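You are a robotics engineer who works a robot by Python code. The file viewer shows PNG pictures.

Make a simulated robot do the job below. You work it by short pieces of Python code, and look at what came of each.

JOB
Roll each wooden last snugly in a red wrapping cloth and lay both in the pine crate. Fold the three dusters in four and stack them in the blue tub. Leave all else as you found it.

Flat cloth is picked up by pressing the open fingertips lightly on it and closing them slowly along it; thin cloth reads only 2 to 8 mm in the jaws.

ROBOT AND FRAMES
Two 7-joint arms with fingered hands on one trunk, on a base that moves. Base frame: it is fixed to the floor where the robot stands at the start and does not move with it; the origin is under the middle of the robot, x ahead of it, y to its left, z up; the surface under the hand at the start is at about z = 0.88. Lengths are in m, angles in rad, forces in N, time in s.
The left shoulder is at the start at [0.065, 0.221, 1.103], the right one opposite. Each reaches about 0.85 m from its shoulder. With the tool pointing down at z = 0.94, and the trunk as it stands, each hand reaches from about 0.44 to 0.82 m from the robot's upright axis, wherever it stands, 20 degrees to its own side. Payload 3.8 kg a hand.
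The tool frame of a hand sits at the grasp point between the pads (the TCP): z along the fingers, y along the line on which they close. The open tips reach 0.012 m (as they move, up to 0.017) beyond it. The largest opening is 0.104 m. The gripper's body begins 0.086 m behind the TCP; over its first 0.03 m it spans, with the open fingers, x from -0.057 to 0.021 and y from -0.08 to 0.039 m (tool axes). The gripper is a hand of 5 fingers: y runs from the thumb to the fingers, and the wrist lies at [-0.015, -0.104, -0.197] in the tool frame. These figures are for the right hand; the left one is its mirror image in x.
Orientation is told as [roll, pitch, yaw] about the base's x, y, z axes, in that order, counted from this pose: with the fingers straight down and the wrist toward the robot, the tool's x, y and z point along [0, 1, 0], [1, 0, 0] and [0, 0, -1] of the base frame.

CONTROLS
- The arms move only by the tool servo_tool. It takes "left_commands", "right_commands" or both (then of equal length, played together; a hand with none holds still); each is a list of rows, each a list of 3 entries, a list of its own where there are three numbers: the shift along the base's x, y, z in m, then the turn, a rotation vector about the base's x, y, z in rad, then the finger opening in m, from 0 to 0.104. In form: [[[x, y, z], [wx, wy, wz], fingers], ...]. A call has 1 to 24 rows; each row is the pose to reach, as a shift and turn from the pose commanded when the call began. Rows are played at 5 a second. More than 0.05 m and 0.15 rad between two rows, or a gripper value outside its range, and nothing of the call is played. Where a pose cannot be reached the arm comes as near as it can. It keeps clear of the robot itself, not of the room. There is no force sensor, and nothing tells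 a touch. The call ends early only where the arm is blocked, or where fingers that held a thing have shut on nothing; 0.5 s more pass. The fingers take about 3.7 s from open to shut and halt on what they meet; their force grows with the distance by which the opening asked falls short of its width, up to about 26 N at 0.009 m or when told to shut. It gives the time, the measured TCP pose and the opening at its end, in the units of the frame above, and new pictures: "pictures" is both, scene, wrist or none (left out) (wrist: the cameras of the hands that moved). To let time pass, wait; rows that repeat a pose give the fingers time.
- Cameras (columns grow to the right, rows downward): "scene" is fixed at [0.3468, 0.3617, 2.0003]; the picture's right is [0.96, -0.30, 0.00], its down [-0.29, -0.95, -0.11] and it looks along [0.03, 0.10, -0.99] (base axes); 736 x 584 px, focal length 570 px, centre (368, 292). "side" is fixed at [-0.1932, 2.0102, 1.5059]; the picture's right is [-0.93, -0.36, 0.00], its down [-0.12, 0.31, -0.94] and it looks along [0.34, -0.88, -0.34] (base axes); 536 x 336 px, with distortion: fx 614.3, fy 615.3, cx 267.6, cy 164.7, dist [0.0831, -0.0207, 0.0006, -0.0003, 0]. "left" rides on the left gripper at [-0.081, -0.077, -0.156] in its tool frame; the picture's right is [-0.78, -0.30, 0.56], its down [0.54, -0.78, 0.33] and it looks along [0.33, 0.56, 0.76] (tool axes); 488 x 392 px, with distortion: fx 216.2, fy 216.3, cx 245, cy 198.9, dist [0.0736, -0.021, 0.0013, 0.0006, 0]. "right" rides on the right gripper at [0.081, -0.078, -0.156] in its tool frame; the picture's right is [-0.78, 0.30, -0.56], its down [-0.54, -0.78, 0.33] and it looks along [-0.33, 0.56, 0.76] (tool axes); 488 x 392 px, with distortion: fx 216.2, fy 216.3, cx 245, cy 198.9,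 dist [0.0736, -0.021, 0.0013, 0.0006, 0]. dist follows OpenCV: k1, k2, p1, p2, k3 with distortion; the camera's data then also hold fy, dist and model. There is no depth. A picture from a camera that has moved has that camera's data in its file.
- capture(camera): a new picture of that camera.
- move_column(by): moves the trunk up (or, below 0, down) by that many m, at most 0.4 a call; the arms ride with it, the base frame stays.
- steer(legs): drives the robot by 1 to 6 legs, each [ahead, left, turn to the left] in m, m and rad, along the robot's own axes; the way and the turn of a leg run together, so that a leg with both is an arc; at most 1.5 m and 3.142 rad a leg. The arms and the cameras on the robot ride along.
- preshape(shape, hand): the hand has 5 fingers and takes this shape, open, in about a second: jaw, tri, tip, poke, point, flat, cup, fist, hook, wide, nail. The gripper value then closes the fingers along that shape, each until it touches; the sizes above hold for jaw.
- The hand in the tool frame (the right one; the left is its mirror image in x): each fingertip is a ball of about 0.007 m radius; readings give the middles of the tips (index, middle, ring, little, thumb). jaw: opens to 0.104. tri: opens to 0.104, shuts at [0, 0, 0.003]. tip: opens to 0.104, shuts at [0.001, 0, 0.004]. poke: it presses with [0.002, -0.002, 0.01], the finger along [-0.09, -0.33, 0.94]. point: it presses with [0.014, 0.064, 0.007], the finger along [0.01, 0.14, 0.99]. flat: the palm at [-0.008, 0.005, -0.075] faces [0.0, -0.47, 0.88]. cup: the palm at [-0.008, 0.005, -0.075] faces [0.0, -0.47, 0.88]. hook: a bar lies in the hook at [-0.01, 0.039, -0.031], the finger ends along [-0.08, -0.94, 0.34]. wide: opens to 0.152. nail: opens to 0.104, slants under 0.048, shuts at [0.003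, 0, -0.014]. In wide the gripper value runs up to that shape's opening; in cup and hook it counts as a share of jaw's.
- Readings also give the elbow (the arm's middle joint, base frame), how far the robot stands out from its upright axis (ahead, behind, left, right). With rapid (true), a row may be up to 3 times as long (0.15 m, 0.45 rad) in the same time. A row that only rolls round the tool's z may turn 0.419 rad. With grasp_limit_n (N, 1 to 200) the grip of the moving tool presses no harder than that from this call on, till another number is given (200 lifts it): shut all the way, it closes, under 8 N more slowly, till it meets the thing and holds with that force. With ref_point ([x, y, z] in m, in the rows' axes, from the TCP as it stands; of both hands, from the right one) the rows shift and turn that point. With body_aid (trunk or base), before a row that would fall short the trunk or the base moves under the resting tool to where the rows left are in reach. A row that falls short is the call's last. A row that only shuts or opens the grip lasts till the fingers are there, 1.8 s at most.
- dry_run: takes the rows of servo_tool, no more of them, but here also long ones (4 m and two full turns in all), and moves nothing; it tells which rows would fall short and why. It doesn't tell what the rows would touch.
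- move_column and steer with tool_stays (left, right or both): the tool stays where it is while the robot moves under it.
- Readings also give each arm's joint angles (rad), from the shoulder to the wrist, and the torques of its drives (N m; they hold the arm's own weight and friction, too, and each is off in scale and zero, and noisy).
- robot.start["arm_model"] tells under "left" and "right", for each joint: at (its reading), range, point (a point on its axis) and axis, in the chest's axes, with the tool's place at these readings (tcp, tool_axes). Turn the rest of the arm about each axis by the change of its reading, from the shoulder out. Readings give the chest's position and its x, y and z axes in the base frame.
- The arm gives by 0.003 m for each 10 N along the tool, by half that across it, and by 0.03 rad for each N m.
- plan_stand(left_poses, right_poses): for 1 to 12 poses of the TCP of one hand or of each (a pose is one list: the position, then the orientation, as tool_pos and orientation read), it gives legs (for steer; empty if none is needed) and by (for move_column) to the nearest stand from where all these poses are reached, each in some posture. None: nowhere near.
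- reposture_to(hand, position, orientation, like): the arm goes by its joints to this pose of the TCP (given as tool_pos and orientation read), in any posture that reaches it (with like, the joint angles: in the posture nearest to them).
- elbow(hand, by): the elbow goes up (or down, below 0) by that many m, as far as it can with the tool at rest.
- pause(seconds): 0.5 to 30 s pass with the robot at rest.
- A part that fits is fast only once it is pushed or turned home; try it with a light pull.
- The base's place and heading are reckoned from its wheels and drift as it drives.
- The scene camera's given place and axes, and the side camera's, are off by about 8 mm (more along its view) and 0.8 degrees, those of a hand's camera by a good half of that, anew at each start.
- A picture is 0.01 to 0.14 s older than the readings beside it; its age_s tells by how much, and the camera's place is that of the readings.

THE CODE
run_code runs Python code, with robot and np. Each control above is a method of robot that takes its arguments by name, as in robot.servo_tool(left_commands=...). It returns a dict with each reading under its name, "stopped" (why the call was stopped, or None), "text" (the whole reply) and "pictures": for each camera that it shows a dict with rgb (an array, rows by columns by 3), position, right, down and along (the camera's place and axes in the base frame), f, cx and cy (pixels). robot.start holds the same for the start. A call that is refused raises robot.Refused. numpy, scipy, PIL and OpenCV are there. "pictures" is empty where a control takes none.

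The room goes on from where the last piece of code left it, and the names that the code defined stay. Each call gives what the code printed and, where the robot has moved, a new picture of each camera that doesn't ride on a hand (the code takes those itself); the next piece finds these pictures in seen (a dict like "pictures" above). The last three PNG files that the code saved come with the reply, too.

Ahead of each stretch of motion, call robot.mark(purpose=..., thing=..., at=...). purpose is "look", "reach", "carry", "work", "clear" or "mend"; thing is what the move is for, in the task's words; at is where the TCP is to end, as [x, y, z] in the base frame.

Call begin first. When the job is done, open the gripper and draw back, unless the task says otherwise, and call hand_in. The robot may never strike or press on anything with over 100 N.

Request:
begin()

```text
The code runs in /workdir/runs/start0.
time: 0.0
left_tool_pos: [0.3739, 0.4259, 1.1184]
left_orientation: [-0.001, -0.007, -0.002]
left_width: 0.1037
left_shape: jaw
left_fingertips: [[-0.0065, 0.0577, 0.0028], [0.0115, 0.0592, 0.0047], [0.0272, 0.0601, 0.0004], [0.0428, 0.0572, -0.0185], [0.0004, -0.059, 0.002]]
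left_joint angles: [-0.606, 1.375, 1.604, 2.077, 1.625, -1.712, 0.314]
left_joint torques: [5.11, 7.74, 5.76, -0.89, -0.18, 0.67, 0.08]
left_elbow: [0.0439, 0.5129, 1.084]
right_tool_pos: [0.4231, 0.0784, 1.1047]
right_orientation: [-0.003, 0.005, 0.002]
right_width: 0.1037
right_shape: jaw
right_fingertips: [[0.0051, 0.0586, 0.0029], [-0.0114, 0.0585, 0.0043], [-0.028, 0.0583, -0.0005], [-0.0427, 0.0573, -0.0194], [0.0, -0.0588, 0.0021]]
right_joint angles: [2.299, 0.241, -1.452, 1.808, -1.649, 1.686, -1.588]
right_joint torques: [13.82, 2.31, 5.74, -2.96, -0.78, 0.18, -0.13]
right_elbow: [0.313, -0.262, 1.254]
trunk travel left (down, up): [-0.185, 0.271]
robot x, y, heading: [-0.0025, -0.0015, -0.0]
stands out: [0.5, 0.32, 0.57, 0.32]
chest position: [0.0261, 0.0002, 1.1102]
chest axes: [[0.9814, -0.0001, -0.192], [0.0, 1.0, -0.0001], [0.192, 0.0001, 0.9814]]
at 0 s; pictures: scene, side
```

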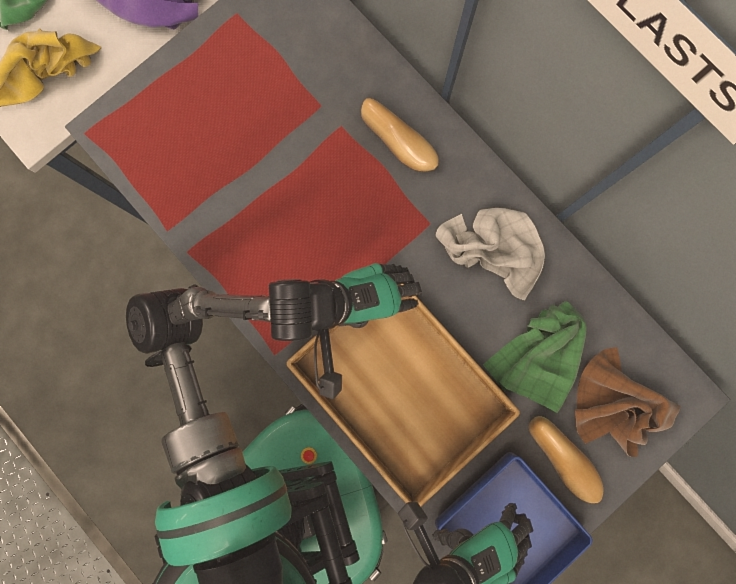

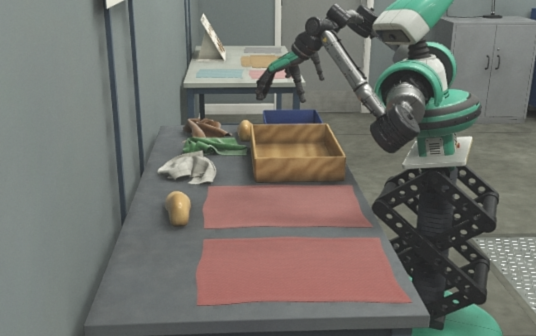

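```python
import numpy as np, cv2, json
from PIL import Image
print(robot.start.keys())
for k,v in robot.start['pictures'].items():
    print(k, {a:(b if a!='rgb' else b.shape) for a,b in v.items()})
print(robot.start['text'])
print(json.dumps(robot.start['arm_model'],default=lambda x:np.array(x).tolist()))
def save(img,name,s=2):
    im=cv2.resize(np.asarray(img),None,fx=s,fy=s,interpolation=cv2.INTER_CUBIC)
    Image.fromarray(im).save(name)
save(robot.start['pictures']['scene']['rgb'],'scene.png',2)
save(robot.start['pictures']['side']['rgb'],'side.png',3)
```

```text
dict_keys(['stopped', 'text', 'time', 'left_tool_pos', 'left_orientation', 'left_width', 'left_shape', 'left_fingertips', 'left_joint angles', 'left_joint torques', 'left_elbow', 'right_tool_pos', 'right_orientation', 'right_width', 'right_shape', 'right_fingertips', 'right_joint angles', 'right_joint torques', 'right_elbow', 'trunk travel left (down, up)', 'robot x, y, heading', 'stands out', 'chest position', 'chest axes', 'pictures', 'arm_model'])
scene {'position': array([0.3468, 0.3617, 2.0003]), 'right': array([ 0.9551, -0.2964,  0.    ]), 'down': array([-0.2946, -0.9493, -0.1095]), 'along': array([ 0.0325,  0.1046, -0.994 ]), 'f': 570.0, 'cx': 368.0, 'cy': 292.0, 'age_s': 0.033, 'rgb': (584, 736, 3)}
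right {'position': array([0.3466, 0.1597, 1.26  ]), 'right': array([ 0.3016, -0.773 ,  0.5582]), 'down': array([-0.7772, -0.5384, -0.3257]), 'along': array([ 0.5523, -0.3356, -0.7631]), 'f': 216.2, 'cx': 245.0, 'cy': 198.9, 'fy': 216.3, 'dist': array([ 0.0736, -0.021 ,  0.0013,  0.0006,  0.    ]), 'model': 'radial', 'age_s': 0.041, 'rgb': (392, 488, 3)}
left {'position': array([0.2951, 0.345 , 1.2731]), 'right': array([-0.2935, -0.7769, -0.5569]), 'down': array([-0.7741,  0.535 , -0.3384]), 'along': array([ 0.561 ,  0.3317, -0.7584]), 'f': 216.2, 'cx': 245.0, 'cy': 198.9, 'fy': 216.3, 'dist': array([ 0.0736, -0.021 ,  0.0013,  0.0006,  0.    ]), 'model': 'radial', 'age_s': 0.035, 'rgb': (392, 488, 3)}
side {'position': array([-0.1932,  2.0102,  1.5059]), 'right': array([-0.9329, -0.3601,  0.    ]), 'down': array([-0.121 ,  0.3136, -0.9418]), 'along': array([ 0.3392, -0.8786, -0.3361]), 'f': 614.3, 'cx': 267.6, 'cy': 164.7, 'fy': 615.3, 'dist': array([ 0.0831, -0.0207,  0.0006, -0.0003,  0.    ]), 'model': 'radial', 'age_s': 0.032, 'rgb': (336, 536, 3)}
time: 0.0
left_tool_pos: [0.3739, 0.4259, 1.1184]
left_orientation: [-0.001, -0.007, -0.002]
left_width: 0.1037
left_shape: jaw
left_fingertips: [[-0.0065, 0.0577, 0.0028], [0.0115, 0.0592, 0.0047], [0.0272, 0.0601, 0.0004], [0.0428, 0.0572, -0.0185], [0.0004, -0.059, 0.002]]
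left_joint angles: [-0.606, 1.375, 1.604, 2.077, 1.625, -1.712, 0.314]
left_joint torques: [5.11, 7.74, 5.76, -0.89, -0.18, 0.67, 0.08]
left_elbow: [0.0439, 0.5129, 1.084]
right_tool_pos: [0.4231, 0.0784, 1.1047]
right_orientation: [-0.003, 0.005, 0.002]
right_width: 0.1037
right_shape: jaw
right_fingertips: [[0.0051, 0.0586, 0.0029], [-0.0114, 0.0585, 0.0043], [-0.028, 0.0583, -0.0005], [-0.0427, 0.0573, -0.0194], [0.0, -0.0588, 0.0021]]
right_joint angles: [2.299, 0.241, -1.452, 1.808, -1.649, 1.686, -1.588]
right_joint torques: [13.82, 2.31, 5.74, -2.96, -0.78, 0.18, -0.13]
right_elbow: [0.313, -0.262, 1.254]
trunk travel left (down, up): [-0.185, 0.271]
robot x, y, heading: [-0.0025, -0.0015, -0.0]
stands out: [0.5, 0.32, 0.57, 0.32]
chest position: [0.0261, 0.0002, 1.1102]
chest axes: [[0.9814, -0.0001, -0.192], [0.0, 1.0, -0.0001], [0.192, 0.0001, 0.9814]]
{"left": {"at": [-0.6065, 1.37584, 1.60378, 2.07659, 1.6249, -1.71182, 0.31364], "range": [[-1.15192, 2.96706], [-0.40143, 2.56563], [-2.56563, 2.56563], [0.03491, 2.51327], [-2.86234, 2.86234], [-2.00713, 2.00713], [-3.00197, 3.00197]], "point": [[0.0397, 0.1519, 0.0002], [0.0397, 0.221, 0.0002], [0.03, 0.3069, -0.0137], [0.0232, 0.5132, -0.0218], [0.0824, 0.5092, 0.0697], [0.198, 0.4409, 0.2478], [0.2392, 0.4409, 0.2113]], "axis": [[0.0, -1.0, -0.0001], [0.8218, 0.0001, -0.5698], [0.1104, -0.9811, 0.1591], [0.8398, 0.0065, -0.5429], [-0.5185, 0.3061, -0.7984], [-0.2062, -0.9509, -0.2307], [-0.7487, 0.0015, 0.6629]], "slides": [false, false, false, false, false, false, false], "tcp": [0.3396, 0.4256, 0.0752], "tool_axes": [[0.0018, 1.0, -0.0003], [0.98, -0.0017, 0.1991], [0.1991, -0.0007, -0.98]]}, "right": {"at": [2.29947, 0.24068, -1.45246, 1.80729, -1.64881, 1.68564, -1.58912], "range": [[-1.15192, 2.96706],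 [-0.40143, 2.56563], [-2.56563, 2.56563], [0.03491, 2.51327], [-2.86234, 2.86234], [-2.00713, 2.00713], [-3.00197, 3.00197]], "point": [[0.0397, -0.1522, 0.0002], [0.0397, -0.2212, 0.0002], [0.1032, -0.2421, 0.0569], [0.2542, -0.2623, 0.1963], [0.2678, -0.1582, 0.2258], [0.2512, 0.0633, 0.2453], [0.2919, 0.0633, 0.2084]], "axis": [[0.0, -1.0, -0.0001], [0.666, 0.0001, -0.7459], [0.7244, -0.2384, 0.6468], [-0.6824, -0.1148, 0.722], [-0.0746, 0.9934, 0.0874], [-0.6718, 0.0147, -0.7406], [0.7406, -0.0005, -0.6719]], "slides": [false, false, false, false, false, false, false], "tcp": [0.3907, 0.0781, 0.0711], "tool_axes": [[-0.002, 1.0, -0.003], [0.9823, 0.0025, 0.1871], [0.1872, -0.0026, -0.9823]]}}
at 0 s; pictures: scene.png, side.png
```

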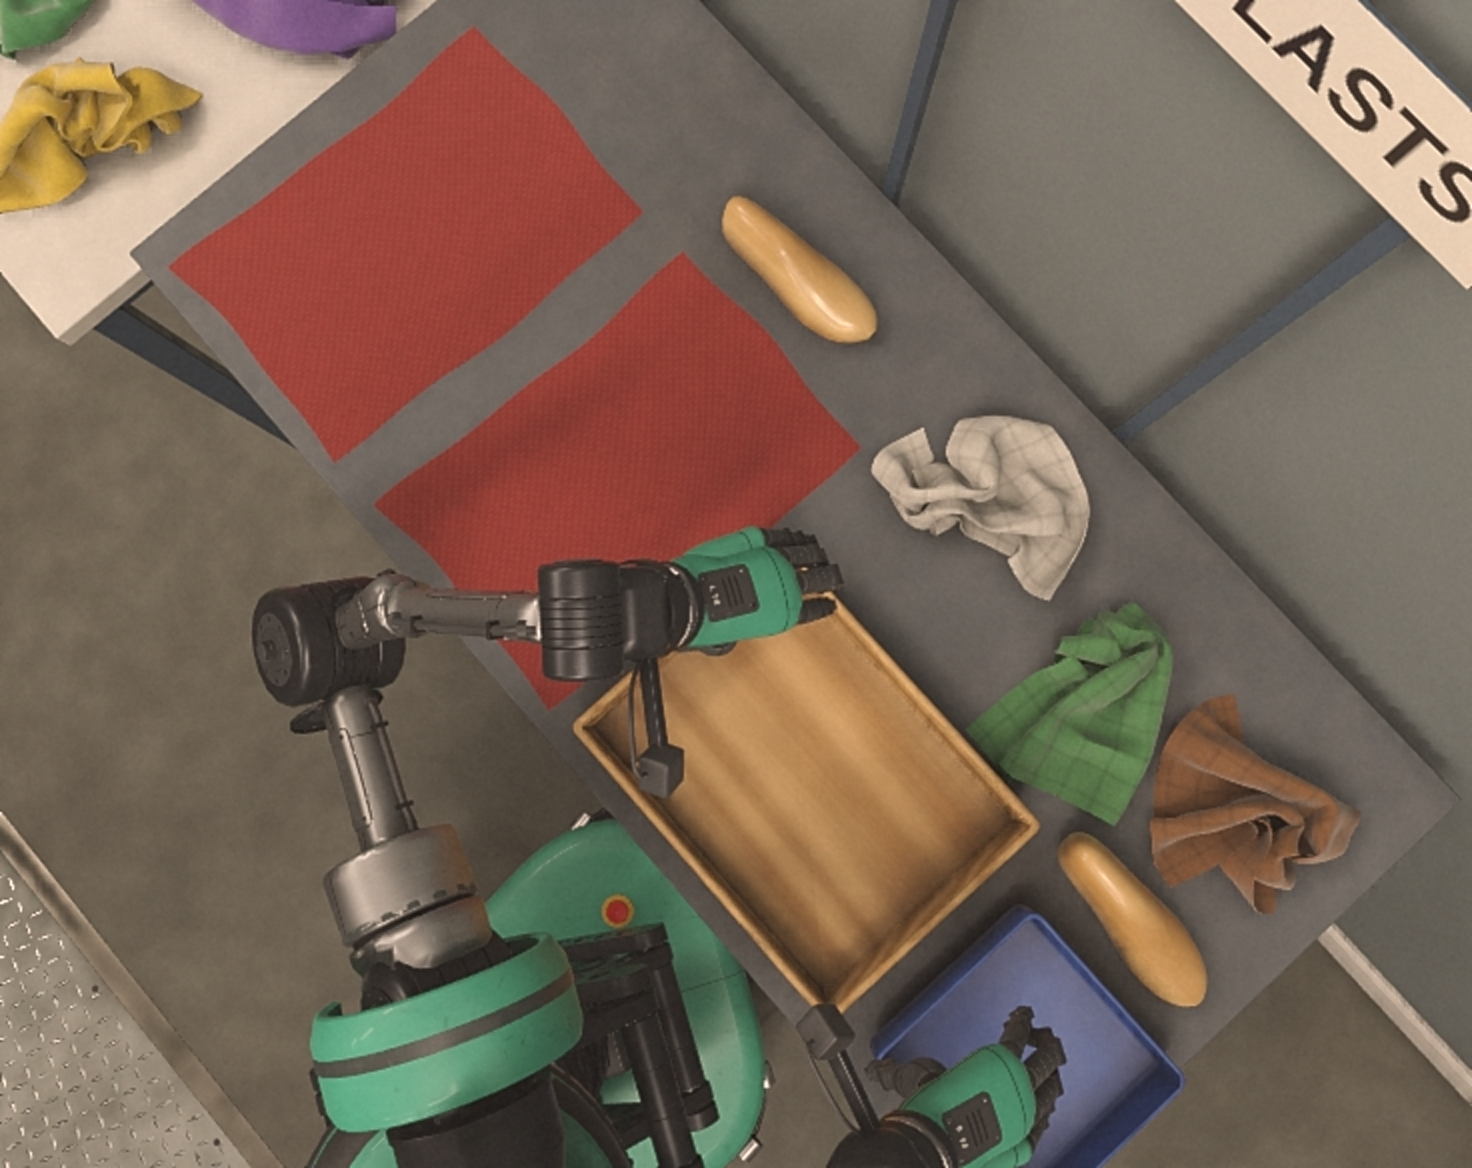

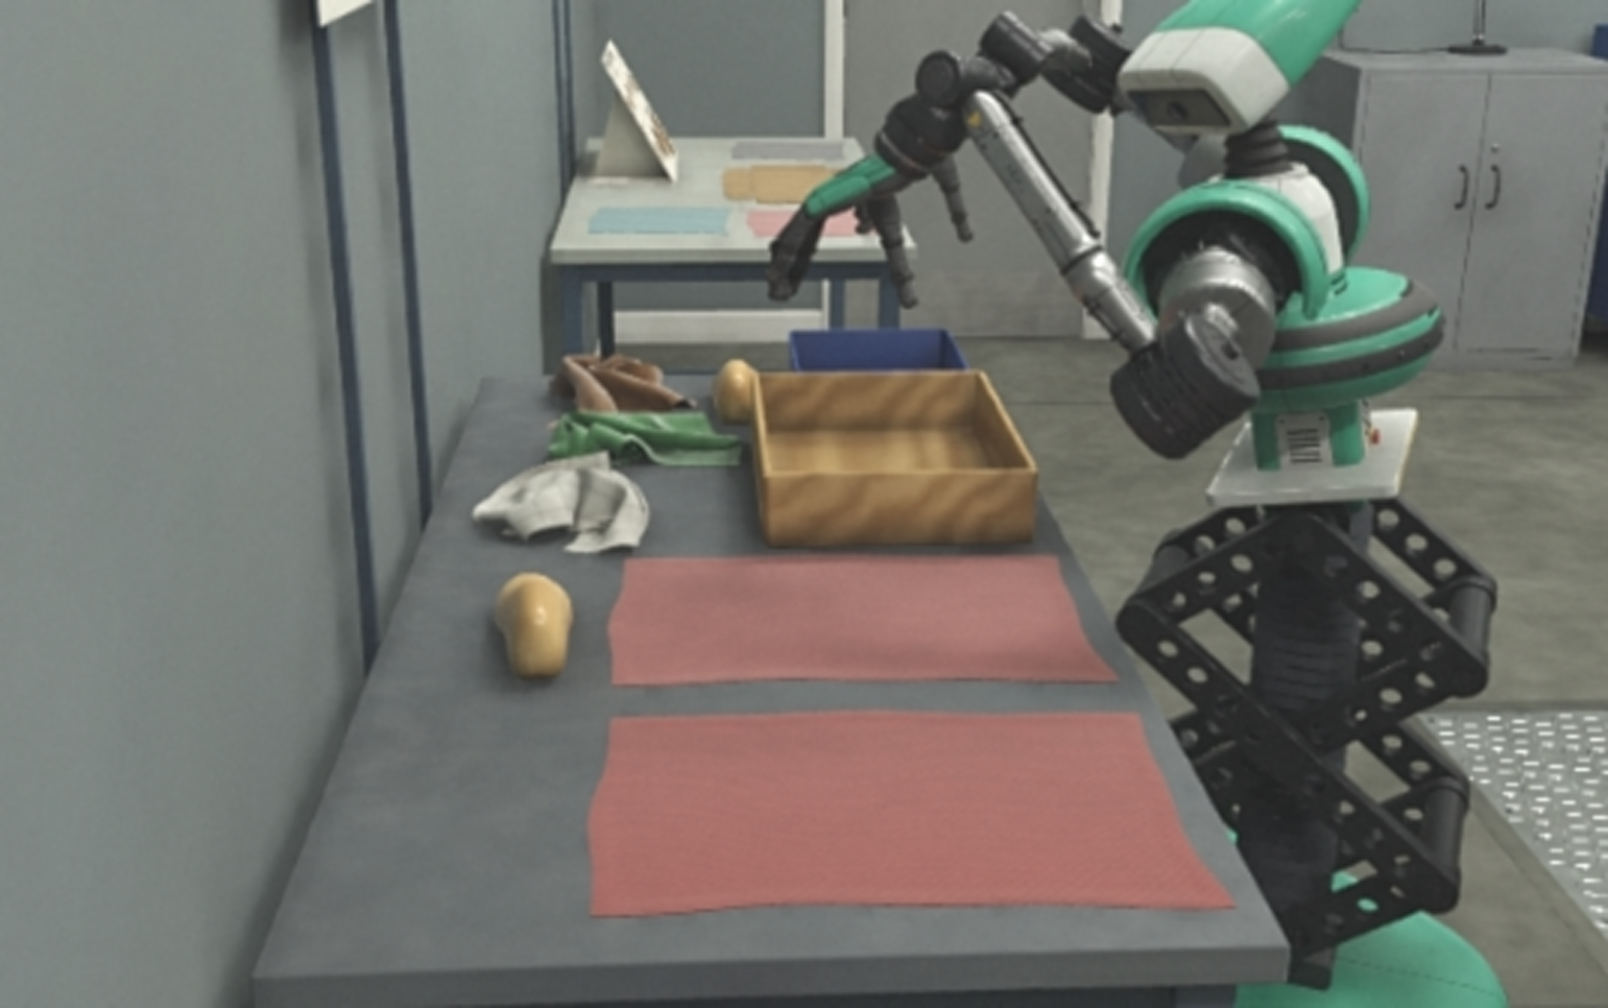

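```python
def ray(c,u,v):
    K=np.array([[c['f'],0,c['cx']],[0,c.get('fy',c['f']),c['cy']],[0,0,1.]])
    d=np.array(c.get('dist',np.zeros(5)),float)
    p=cv2.undistortPoints(np.array([[[u,v]]],float),K,d)[0,0]
    r=np.array(c['right'])*p[0]+np.array(c['down'])*p[1]+np.array(c['along'])
    return np.array(c['position']),r/np.linalg.norm(r)
def onz(c,u,v,z):
    o,r=ray(c,u,v); return o+r*(z-o[2])/r[2]
def proj(c,P):
    P=np.atleast_2d(np.array(P,float))
    K=np.array([[c['f'],0,c['cx']],[0,c.get('fy',c['f']),c['cy']],[0,0,1.]])
    d=np.array(c.get('dist',np.zeros(5)),float)
    Rm=np.array([c['right'],c['down'],c['along']])
    Q=(P-np.array(c['position']))@Rm.T
    return cv2.projectPoints(Q,np.zeros(3),np.zeros(3),K,d)[0][:,0]
def tri(*obs):
    A=np.zeros((3,3));b=np.zeros(3)
    rs=[]
    for c,u,v in obs:
        o,r=ray(c,u,v); M=np.eye(3)-np.outer(r,r); A+=M;b+=M@o; rs.append((o,M))
    p=np.linalg.solve(A,b)
    return p,[np.linalg.norm(M@(p-o)) for o,M in rs]
np.set_printoptions(precision=4,suppress=True,linewidth=160)
P0=robot.start['pictures'];sc=P0['scene'];sd=P0['side']
pairs={'A far-left':((474,27),(592,915)),'A near-left':((169,267),(1235,907)),'A near-right':((335,461),(1138,714)),'A far-right':((642,211),(611,717)),
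'B far-left':((683,253),(613,685)),'B near-left':((375,505),(1117,681)),'B near-right':((550,710),(1057,557)),'B far-right':((860,447),(625,559)),
'table near-left':((131,251),(1286,945)),'table far right':((1455,795),(483,378)),
'crate nl':((574,725),(1036,468)),'crate nr':((834,1014),(980,370)),'crate fr':((1040,824),(752,372)),'tub fl':((1023,905),(790,345)),'tub fr':((1187,1080),(790,330))}
for k,(a,b) in pairs.items():
    print(k,tri((sc,(a[0]-.5)/2,(a[1]-.5)/2),(sd,(b[0]-1)/3,(b[1]-1)/3)))
save(P0['left']['rgb'],'l.png',2);save(P0['right']['rgb'],'r.png',2)
```

```text
A far-left (array([0.2926, 1.1251, 0.8717]), [np.float64(0.0023849067018320105), np.float64(0.002384906701832025)])
A near-left (array([-0.0791,  0.9677,  0.8694]), [np.float64(0.002171728634125446), np.float64(0.002171728634125459)])
A near-right (array([0.0314, 0.7205, 0.8689]), [np.float64(0.002136670970885715), np.float64(0.0021366709708857596)])
A far-right (array([0.4036, 0.8785, 0.8734]), [np.float64(0.002037928254266565), np.float64(0.002037928254266571)])
B far-left (array([0.4304, 0.8235, 0.8713]), [np.float64(0.0027066425834919817), np.float64(0.0027066425834920724)])
B near-left (array([0.0585, 0.6654, 0.8678]), [np.float64(0.0014523359637856777), np.float64(0.001452335963785663)])
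B near-right (array([0.1688, 0.4159, 0.8666]), [np.float64(0.0020143872132617237), np.float64(0.002014387213261725)])
B far-right (array([0.542 , 0.576 , 0.8712]), [np.float64(0.0023718852898821506), np.float64(0.0023718852898821493)])
table near-left (array([-0.1134,  0.9968,  0.868 ]), [np.float64(0.002640311705905006), np.float64(0.002640311705904874)])
table far right (array([0.9909, 0.0725, 0.8661]), [np.float64(0.004379170830325939), np.float64(0.0043791708303256545)])
crate nl (array([0.1982, 0.3925, 0.944 ]), [np.float64(0.0018827110579502306), np.float64(0.001882711057950237)])
crate nr (array([0.346 , 0.0756, 0.9413]), [np.float64(0.004232378033541427), np.float64(0.004232378033541501)])
crate fr (array([0.578 , 0.1804, 0.9437]), [np.float64(0.002581743244344715), np.float64(0.002581743244344701)])
tub fl (array([0.5449, 0.124 , 0.9628]), [np.float64(0.006380402935773811), np.float64(0.006380402935773812)])
tub fr (array([ 0.6351, -0.0786,  0.9239]), [np.float64(0.0031405633571181626), np.float64(0.003140563357118447)])
at 0 s; pictures: l.png, r.png
```

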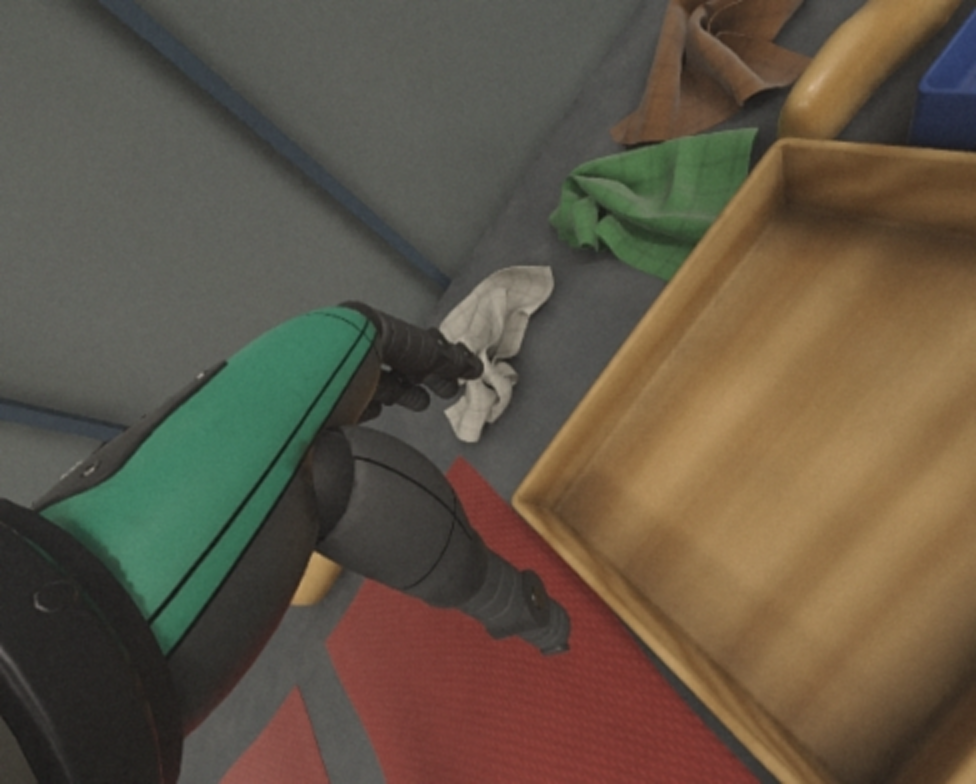

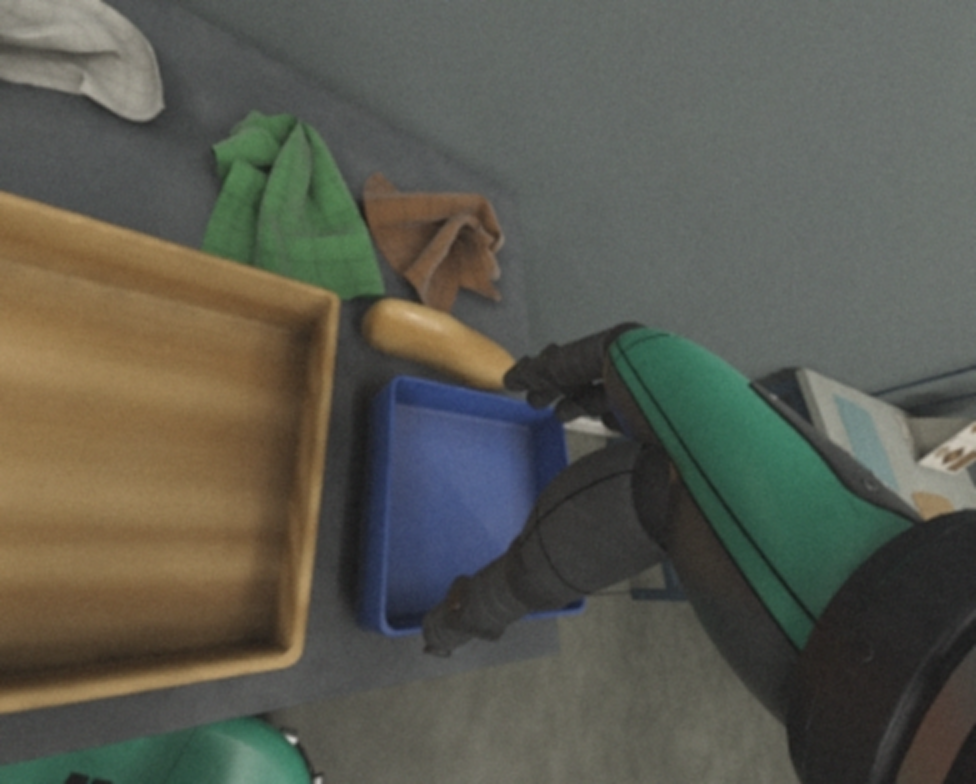

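```python
ZT=0.870
def S2(u,v,z=None,c=sc): return onz(c,(u-.5)/2,(v-.5)/2,ZT if z is None else z)
a=S2(131,251);b=S2(800,1030);print(a,b,np.arctan2(*(b-a)[[1,0]])+np.pi/2)
a=S2(703,0);b=S2(1455,795);print(a,b,np.arctan2(*(b-a)[[1,0]])+np.pi/2)
a=S2(131,251);b=S2(440,0);print(a,b,np.arctan2(*(b-a)[[1,0]]))
TH=0.42
from scipy.spatial.transform import Rotation as Rot
RT=Rot.from_euler('z',TH).as_matrix()
def T2B(p): return np.array(p,float)@RT.T
def B2T(p): return np.array(p,float)@RT
def ortho(c,X0,X1,Y0,Y1,z=None,res=0.001,grid=0.05,name=None,draw=None):
    z=ZT if z is None else z
    xs=np.arange(X1,X0,-res);ys=np.arange(Y1,Y0,-res)
    G=np.stack(np.meshgrid(xs,ys,indexing='ij'),-1)
    P=T2B(np.concatenate([G,np.full(G.shape[:2]+(1,),z)],-1).reshape(-1,3))
    Rm=np.array([c['right'],c['down'],c['along']]);Q=(P-np.array(c['position']))@Rm.T
    x=Q[:,0]/Q[:,2];y=Q[:,1]/Q[:,2];k1,k2,p1,p2,k3=c.get('dist',np.zeros(5));r2=x*x+y*y
    f=1+k1*r2+k2*r2**2
    u=c['f']*(x*f+2*p1*x*y+p2*(r2+2*x*x))+c['cx'];v=c.get('fy',c['f'])*(y*f+p1*(r2+2*y*y)+2*p2*x*y)+c['cy']
    bad=(Q[:,2]<=0.01)|(r2>2.6);u[bad]=-10;v[bad]=-10
    im=cv2.remap(np.asarray(c['rgb']),u.reshape(G.shape[:2]).astype('f4'),v.reshape(G.shape[:2]).astype('f4'),cv2.INTER_CUBIC)
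    im=np.ascontiguousarray(im)
    if grid:
        for X in np.arange(np.ceil(X0/grid)*grid,X1,grid):
            r=int(round((X1-X)/res));cv2.putText(im,'%.2f'%X,(2,r+4),0,0.42,(255,255,0),1)
            for Y in np.arange(np.ceil(Y0/grid)*grid,Y1,grid):
                q=int(round((Y1-Y)/res));cv2.drawMarker(im,(q,r),(0,255,255),0,5,1)
        for Y in np.arange(np.ceil(Y0/grid)*grid,Y1,grid):
            q=int(round((Y1-Y)/res));cv2.putText(im,'%.2f'%Y,(q-16,12),0,0.42,(255,255,0),1)
    if draw is not None:
        for p in draw: cv2.circle(im,(int(round((Y1-p[1])/res)),int(round((X1-p[0])/res))),4,(255,0,255),1)
    if name: Image.fromarray(im).save(name)
    return im
ortho(sc,0.2,1.0,-0.45,1.05,name='o.png')
def crop(c,u0,v0,u1,v1,s,name):
    im=cv2.resize(np.asarray(c['rgb'])[v0:v1,u0:u1],None,fx=s,fy=s,interpolation=cv2.INTER_CUBIC);Image.fromarray(im).save(name)
ortho(sc,0.5,0.95,-0.35,0.35,z=0.88,res=0.0005,name='o2.png')
crop(sd,140,100,290,240,8,'c.png')
```

```text
[-0.1098  0.9959  0.87  ] [0.3147 0.0533 0.87  ] 0.42317620286958646
[0.5342 1.0849 0.87  ] [0.9933 0.0747 0.87  ] 0.42656558447458126
[-0.1098  0.9959  0.87  ] [0.2686 1.1673 0.87  ] 0.4252264949934445
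at 0 s; pictures: o.png, o2.png, c.png
```

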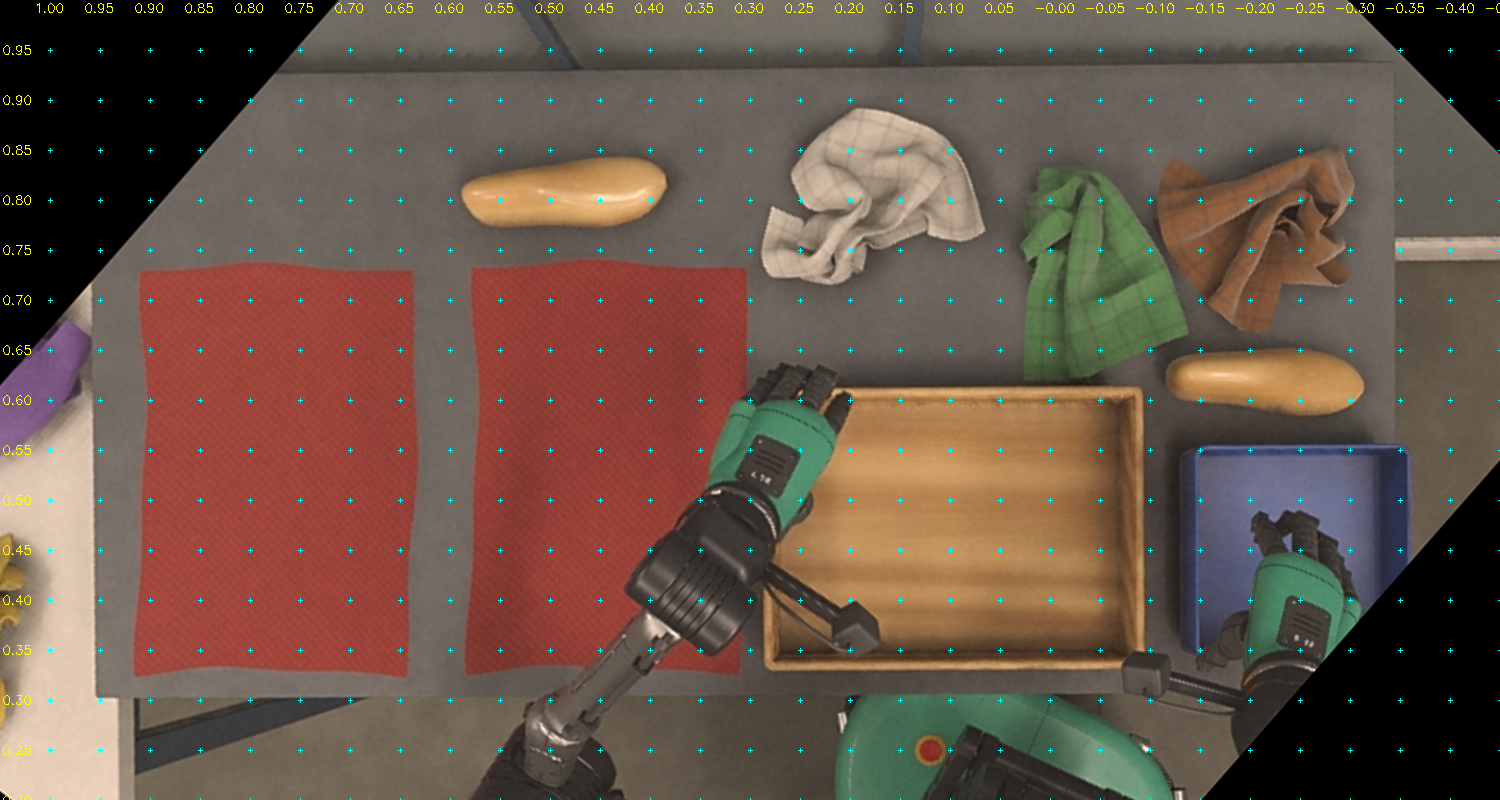

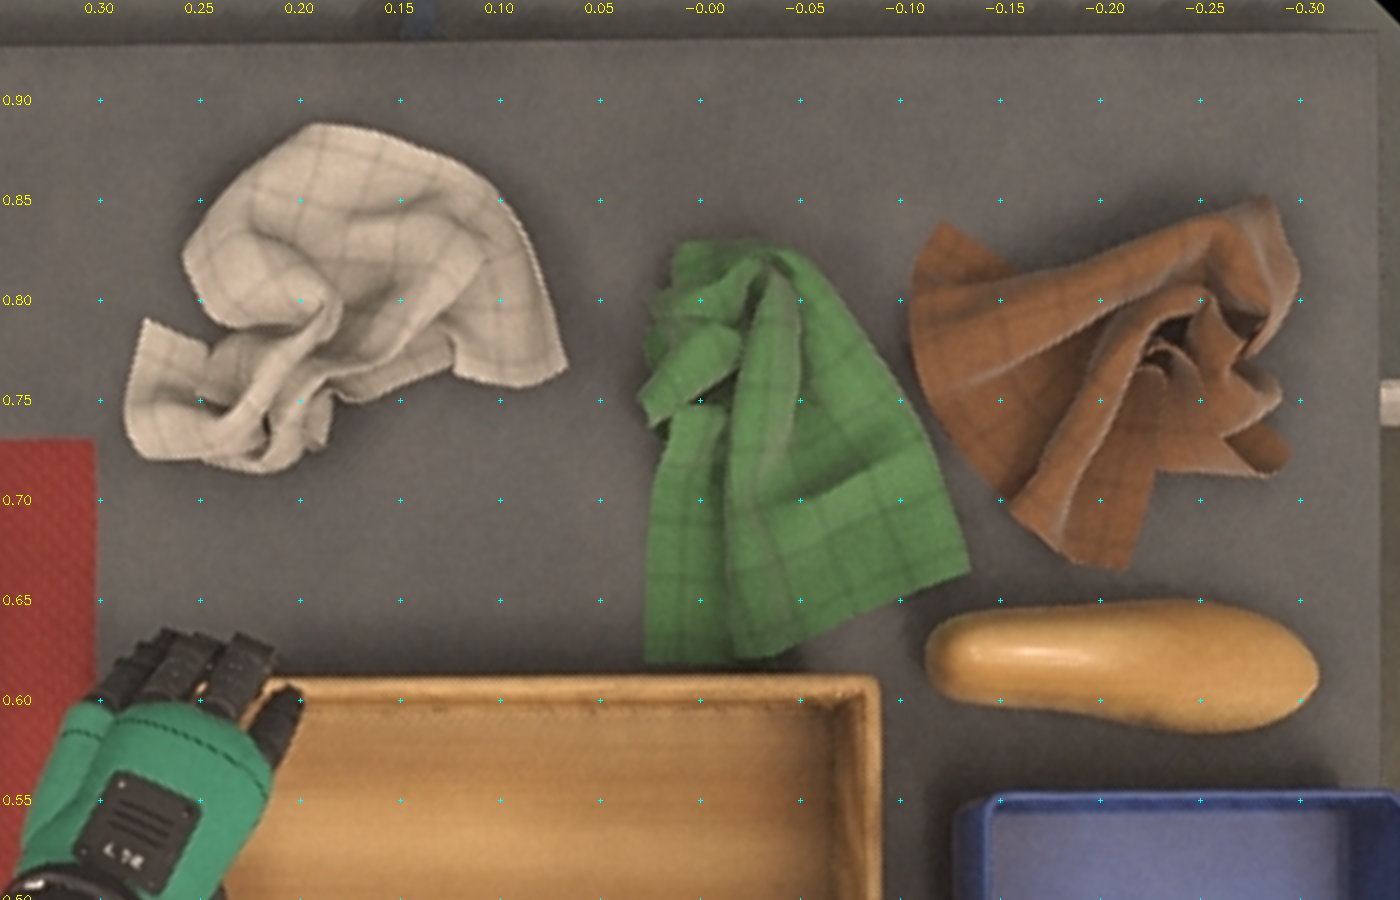

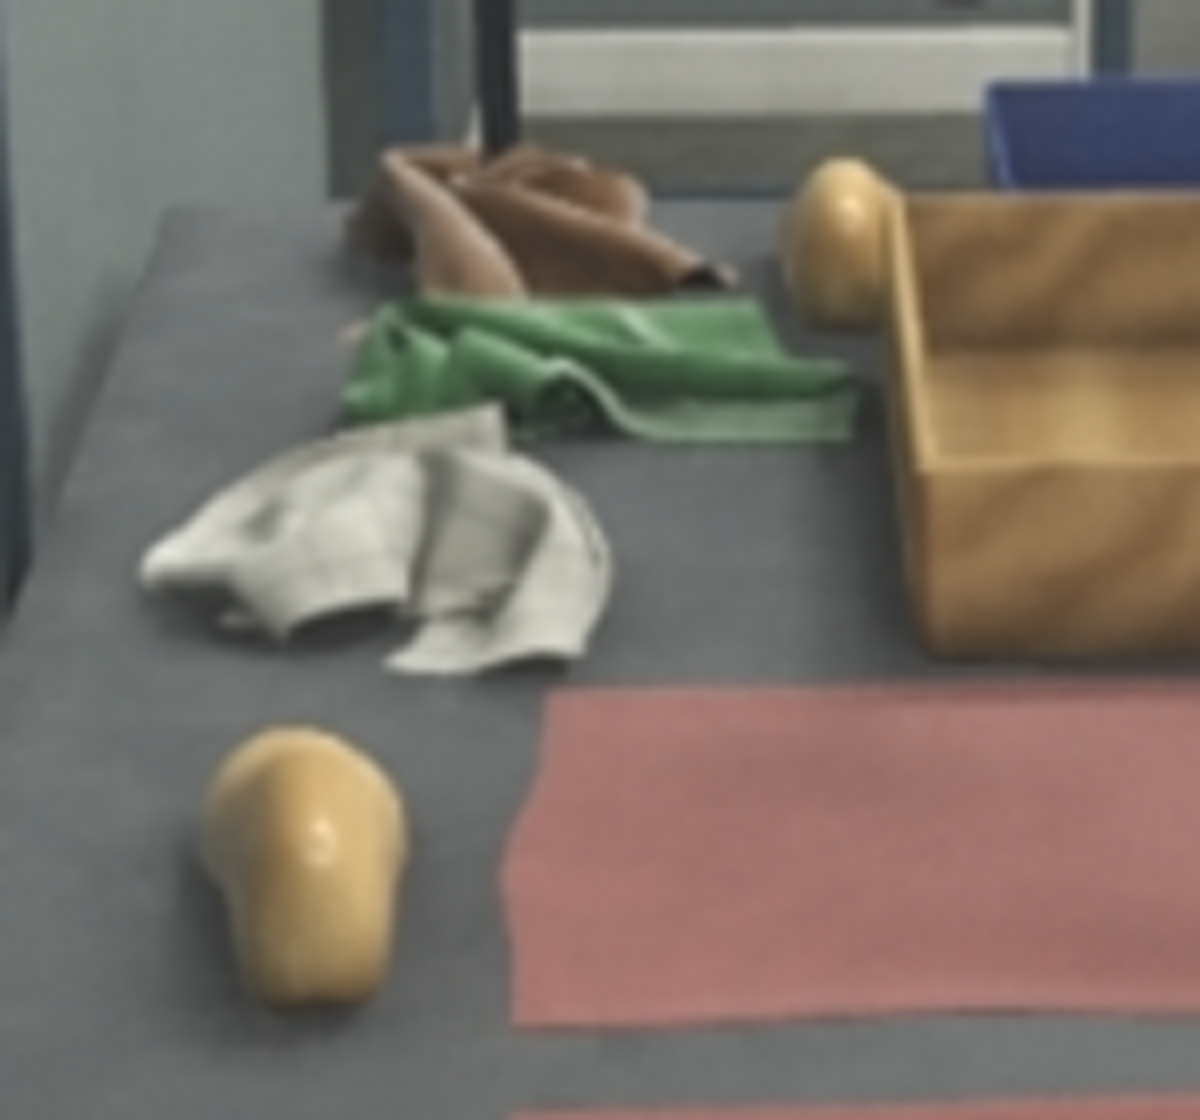

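```python
TH=0.425; RT=Rot.from_euler('z',TH).as_matrix()
AM=robot.start['arm_model']
R0=np.array([[0,1,0],[1,0,0],[0,0,-1.]]).T
def fk(h,q):
    m=AM[h];R=np.eye(3);t=np.zeros(3);pts=[];axs=[]
    for i in range(7):
        p=np.array(m['point'][i]);a=np.array(m['axis'][i]);a=a/np.linalg.norm(a)
        pts.append(R@p+t);axs.append(R@a)
        Ri=Rot.from_rotvec(a*(q[i]-m['at'][i])).as_matrix()
        t=R@(p-Ri@p)+t;R=R@Ri
    return R@np.array(m['tcp'])+t,R@np.array(m['tool_axes']).T,np.array(pts),np.array(axs)
def ik(h,p,R,q0,it=80):
    lo,hi=np.array(AM[h]['range']).T;lo=lo+.04;hi=hi-.04;q=np.array(q0,float)
    for k in range(it):
        pp,RR,pts,axs=fk(h,q)
        e=np.r_[p-pp,0.3*Rot.from_matrix(R@RR.T).as_rotvec()]
        if np.linalg.norm(e)<5e-4:break
        J=np.r_[np.cross(axs,pp-pts).T,0.3*axs.T]
        dq=J.T@np.linalg.solve(J@J.T+1e-3*np.eye(6),e)
        blk=((q<=lo)&(dq<0))|((q>=hi)&(dq>0))
        if blk.any():
            J[:,blk]=0;dq=J.T@np.linalg.solve(J@J.T+1e-3*np.eye(6),e)
        q=np.clip(q+dq*min(1,0.4/np.abs(dq).max()),lo,hi)
    return q,np.linalg.norm(e)
def Rrpy(r,p,y): return Rot.from_euler('xyz',[r,p,y]).as_matrix()@R0
CP=np.array(robot.start['chest position']);CA=np.array(robot.start['chest axes']).T
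ql=np.array(robot.start['left_joint angles']);qr=np.array(robot.start['right_joint angles'])
def reach(h,p,rpy,dz=0,seeds=None):
    pc=CA.T@(np.array(p)-CP-[0,0,dz]);Rc=CA.T@Rrpy(*rpy);best=None
    sg=1 if h=='left' else -1
    for s in seeds or [[0.3,0.9,sg*1.0,1.5,sg*1.3,-sg*1.0,0],[1.2,1.0,sg*1.4,1.5,sg*1.5,-sg*1.2,sg*1.0]]:
        q,e=ik(h,pc,Rc,s)
        if best is None or e<best[1]:best=(q,e)
        if e<1e-3:break
    return best
for dz in (0,0.1,0.2):
  for pit in (-0.7,-0.35,0,0.35,0.7):
    s=''
    for y in (0.0,0.12,0.28):
        xs=[x for x in np.arange(0.3,0.96,0.04) if reach('left',[x,y,0.885],[0,pit,0],dz)[1]<2e-3]
        s+=' y%.2f: %s'%(y,(round(min(xs),2),round(max(xs),2)) if xs else None)
    print(dz,pit,s.replace('np.float64',''))
```

```text
0 -0.7  y0.00: ((0.38), (0.82)) y0.12: ((0.5), (0.86)) y0.28: ((0.5), (0.86))
0 -0.35  y0.00: ((0.38), (0.78)) y0.12: ((0.5), (0.82)) y0.28: ((0.5), (0.82))
0 0  y0.00: ((0.34), (0.74)) y0.12: ((0.42), (0.78)) y0.28: ((0.42), (0.78))
0 0.35  y0.00: ((0.3), (0.66)) y0.12: ((0.34), (0.7)) y0.28: ((0.38), (0.7))
0 0.7  y0.00: ((0.38), (0.58)) y0.12: ((0.3), (0.62)) y0.28: ((0.3), (0.62))
0.1 -0.7  y0.00: ((0.3), (0.78)) y0.12: ((0.38), (0.82)) y0.28: ((0.38), (0.82))
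0.1 -0.35  y0.00: ((0.3), (0.78)) y0.12: ((0.42), (0.82)) y0.28: ((0.42), (0.82))
0.1 0  y0.00: ((0.3), (0.74)) y0.12: ((0.42), (0.74)) y0.28: ((0.42), (0.74))
0.1 0.35  y0.00: ((0.3), (0.66)) y0.12: ((0.34), (0.7)) y0.28: ((0.34), (0.7))
0.1 0.7  y0.00: ((0.3), (0.58)) y0.12: ((0.3), (0.62)) y0.28: ((0.3), (0.62))
0.2 -0.7  y0.00: ((0.34), (0.74)) y0.12: ((0.3), (0.78)) y0.28: ((0.3), (0.78))
0.2 -0.35  y0.00: ((0.3), (0.74)) y0.12: ((0.3), (0.78)) y0.28: ((0.3), (0.78))
0.2 0  y0.00: ((0.3), (0.7)) y0.12: ((0.3), (0.74)) y0.28: ((0.3), (0.74))
0.2 0.35  y0.00: ((0.3), (0.62)) y0.12: ((0.3), (0.66)) y0.28: ((0.3), (0.66))
0.2 0.7  y0.00: ((0.3), (0.54)) y0.12: ((0.3), (0.58)) y0.28: ((0.3), (0.58))
at 0 s; pictures: none, as the robot has not moved
```

```python
def tiles(items,name,r=12,s=8,cols=7):
    ims=[]
    for lab,c,u,v in items:
        M=np.array([[1/s,0,u-r],[0,1/s,v-r]],float)
        im=cv2.warpAffine(np.asarray(c['rgb']),M,(2*r*s,2*r*s),flags=cv2.INTER_CUBIC|cv2.WARP_INVERSE_MAP)
        im=np.clip(im.astype(float)*1.25,0,255).astype('u1')
        cv2.drawMarker(im,(r*s,r*s),(0,255,255),0,14,1);cv2.putText(im,lab,(3,14),0,0.45,(255,255,255),1);ims.append(im)
    while len(ims)%cols: ims.append(np.zeros_like(ims[0]))
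    Image.fromarray(np.vstack([np.hstack(ims[i:i+cols]) for i in range(0,len(ims),cols)])).save(name)
h2=lambda u,v:((u-.5)/2,(v-.5)/2)
h3=lambda u,v:((u-1)/3,(v-1)/3)
OB={'Bfr':{'scene':h2(860,447),'side':h3(625,559),'left':h2(460,457)},
'Bfl':{'scene':h2(683,253),'side':h3(613,685),'left':h2(329,645)},
'Afr':{'scene':h2(642,211),'side':h3(611,717),'left':h2(297,686)},
'Afl':{'scene':h2(474,27),'side':h3(592,915)},'Anl':{'scene':h2(169,267),'side':h3(1235,907)},'Anr':{'scene':h2(335,461),'side':h3(1138,714)},
'Bnl':{'scene':h2(375,505),'side':h3(1117,681)},'Bnr':{'scene':h2(550,710),'side':h3(1057,557)},
'Cfr':{'scene':h2(1040,824),'side':h3(752,372),'left':h2(779,139),'right':h2(341,295)},
'Cnr':{'scene':h2(834,1014),'side':h3(980,370),'right':h2(300,664)},
'Cnl':{'scene':h2(574,725),'side':h3(1036,468)},
'Cfl':{'side':h3(762,474),'left':h2(513,499)},
'G':{'scene':h2(1117,826),'left':h2(757,128),'right':h2(385,292)},
'W':{'scene':h2(1048,601),'left':h2(550,266),'side':h3(608,451)},
'Tfl':{'scene':h2(1023,905),'right':h2(397,376),'left':h2(920,89)},
'Tnl':{'scene':h2(131,251),'side':h3(1286,945)}}
tiles([(k+' '+cn,P0[cn],*uv) for k,o in OB.items() for cn,uv in o.items()],'t.png')
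```

```text
at 0 s; pictures: t.png
```

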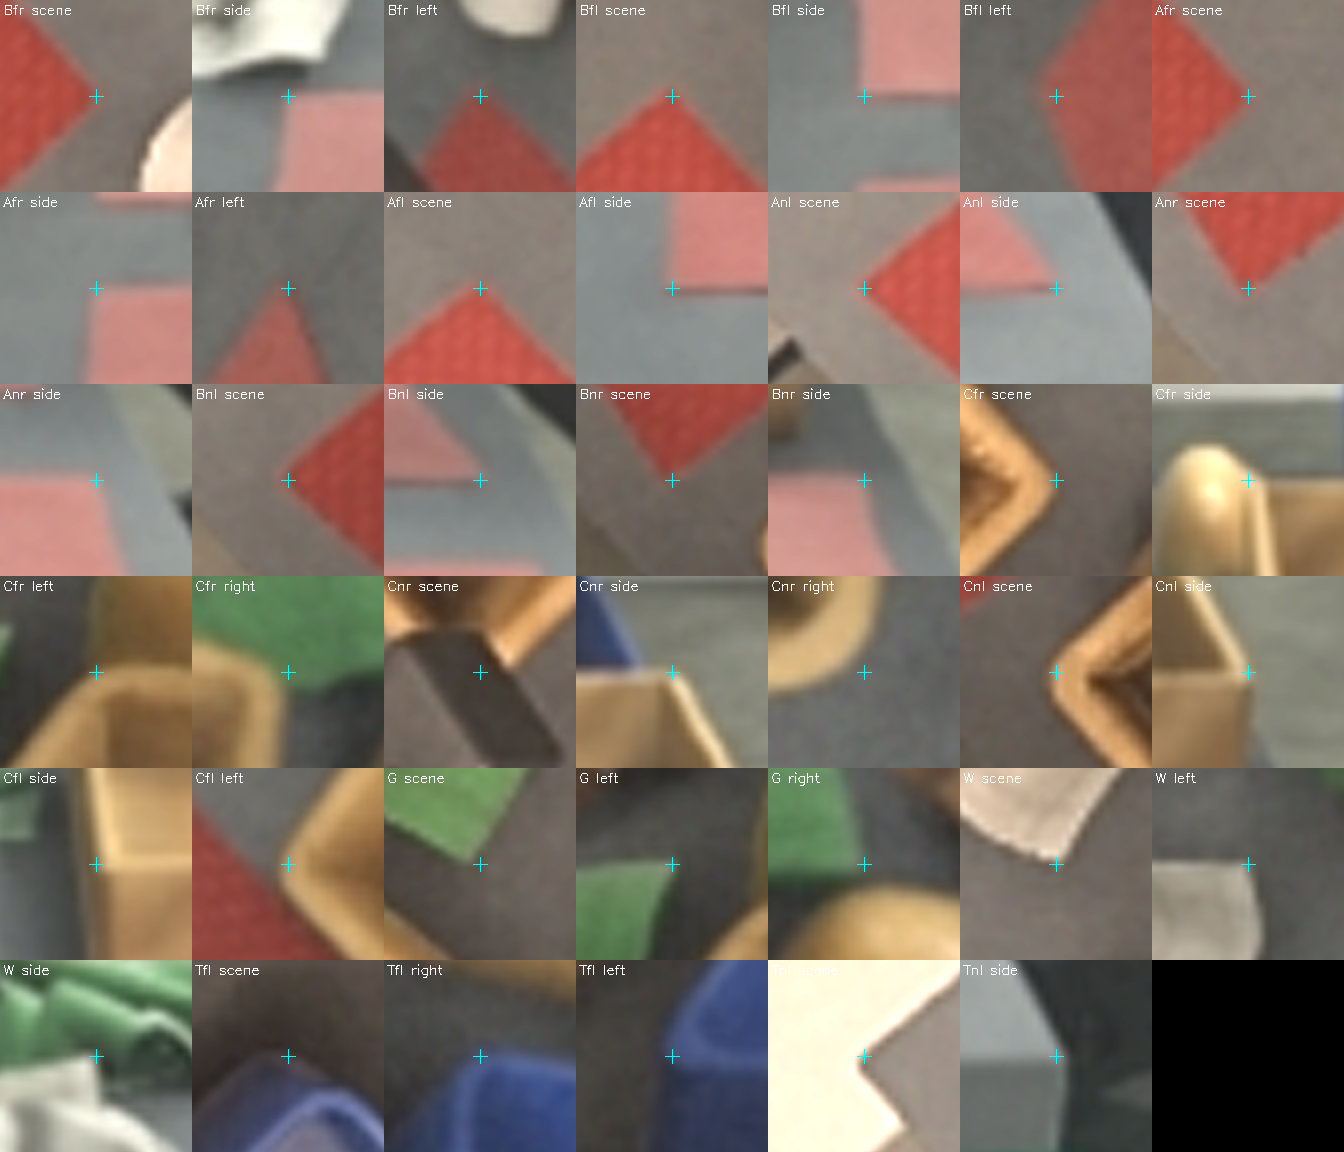

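```python
from scipy.optimize import least_squares
off={'Bfr':{'scene':(-2,-2),'side':(0,-4),'left':(-2,-12)},'Bfl':{'scene':(-4,-10),'side':(-3,-3),'left':(-22,-10)},'Afr':{'scene':(0,-2),'side':(0,-2),'left':(-3,-12)},
'Afl':{'scene':(0,-5),'side':(-5,0)},'Anl':{'scene':(-3,0),'side':(2,2)},'Anr':{'scene':(0,3),'side':(2,-4)},'Bnl':{'scene':(-5,-3),'side':(2,0)},'Bnr':{'scene':(0,4),'side':(0,-7)},
'Cfr':{'scene':(4,0),'side':(0,0),'left':(0,-7),'right':(-3,-12)},'Cnr':{'side':(3,-2),'right':(4,5)},'Cnl':{'scene':(-12,5),'side':(2,2)},'Cfl':{'side':(0,5),'left':(-12,10)},
'G':{'scene':(-10,0),'left':(4,-3),'right':(2,10)},'W':{'scene':(4,0),'left':(0,0),'side':(0,2)},'Tfl':{'scene':(42,24),'right':(-10,0),'left':(-8,10)}}
OBS=[(k,cn,P0[cn],np.array(OB[k][cn])+np.array(o)/8) for k,d in off.items() for cn,o in d.items()]
def adj(c,d):
    # d: shift & turn in the camera's own axes
    A=np.array([c['right'],c['down'],c['along']],float).T
    U,_,V=np.linalg.svd(A);A=U@V
    A2=A@Rot.from_rotvec(d[3:]).as_matrix();e=dict(c)
    e['position']=np.array(c['position'])+A@d[:3];e['right'],e['down'],e['along']=A2.T
    return e
CN=['scene','side','left','right'];KS=list(off)
def res(x):
    D={cn:x[6*i:6*i+6] for i,cn in enumerate(CN)};Pt={k:x[26+3*i:29+3*i] for i,k in enumerate(KS)};r=[]
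    for k,cn,c,uv in OBS: r+=list((proj(adj(c,D[cn]),Pt[k])[0]-uv)/(1.5 if k in('Tfl','Cnr') else 0.6))
    for cn in CN:
        s=1 if cn in('scene','side') else .55
        r+=list(D[cn]/(s*np.array([.005,.005,.008,.008,.008,.008])))
    for k in KS:
        if k[0] in 'AB': r.append((Pt[k][2]-x[24])/.001)
        if k[0]=='C': r.append((Pt[k][2]-x[25])/.001)
    r.append((x[24]-.88)/.008)
    return np.array(r)
x0=np.r_[np.zeros(24),.87,.943,np.concatenate([tri(*[(c,*uv) for kk,cn,c,uv in OBS if kk==k])[0] for k in KS])]
s=least_squares(res,x0,x_scale=0.01);x=s.x
print(s.cost,x[:24].reshape(4,6),x[24:26]);print(np.round(s.fun[:2*len(OBS)],1))
print('sd z',np.sqrt(np.linalg.inv(s.jac.T@s.jac)[24,24]))
CAL={cn:x[6*i:6*i+6].copy() for i,cn in enumerate(CN)}
FT={k:B2T(x[26+3*i:29+3*i]) for i,k in enumerate(KS)}
for k in KS: print(k,FT[k])
```

```text
14.439457767963134 [[ 0.0013  0.0015 -0.0027  0.0007 -0.0069 -0.0014]
 [ 0.001  -0.0035 -0.0014  0.0029  0.0004 -0.0058]
 [ 0.0018  0.0021  0.0038 -0.0035  0.0055  0.0048]
 [ 0.0007 -0.0019 -0.0015  0.003   0.0016  0.0008]] [0.8803 0.9528]
[ 0.7  0.4 -0.   0.4 -0.2  0.8 -0.6 -0.1 -0.2  0.4  0.5 -0.5  0.5  0.4 -0.1  0.7 -0.2  0.3 -0.2 -0.  -0.1 -0.2 -0.2 -0.3  0.  -0.5 -0.3  0.1 -0.4 -0.1  0.1
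 -0.3  0.3 -0.7 -0.1  0.1 -0.2  0.   0.   1.  -0.3  0.4 -0.6 -0.3 -0.5  0.3  0.1  0.3  0.  -0.   0.5 -0.1  0.8  0.7  1.4 -0.3 -0.8 -0.5 -0.1 -0.8  1.   0.5
  0.7 -0.7 -0.3 -0.4  1.1  0.3 -1.1 -1.  -0.1  0.1  0.1  0.1 -0.1 -0.1]
sd z 0.00327557762690119
Bfr [0.7266 0.3042 0.8806]
Bfl [0.7272 0.5779 0.8809]
Afr [0.7251 0.6361 0.8808]
Afl [0.7259 0.9075 0.8801]
Anl [0.3221 0.9152 0.8798]
Anr [0.3212 0.6432 0.8802]
Bnl [0.3236 0.5841 0.8799]
Bnr [0.3221 0.3103 0.8803]
Cfr [ 0.5978 -0.0702  0.953 ]
Cnr [ 0.3396 -0.0708  0.9528]
Cnl [0.3375 0.2785 0.9533]
Cfl [0.5956 0.2801 0.9521]
G [ 0.6589 -0.1324  0.8875]
W [0.754  0.0695 0.9103]
Tfl [ 0.5418 -0.1254  0.9371]
at 0 s; pictures: none, as the robot has not moved
```

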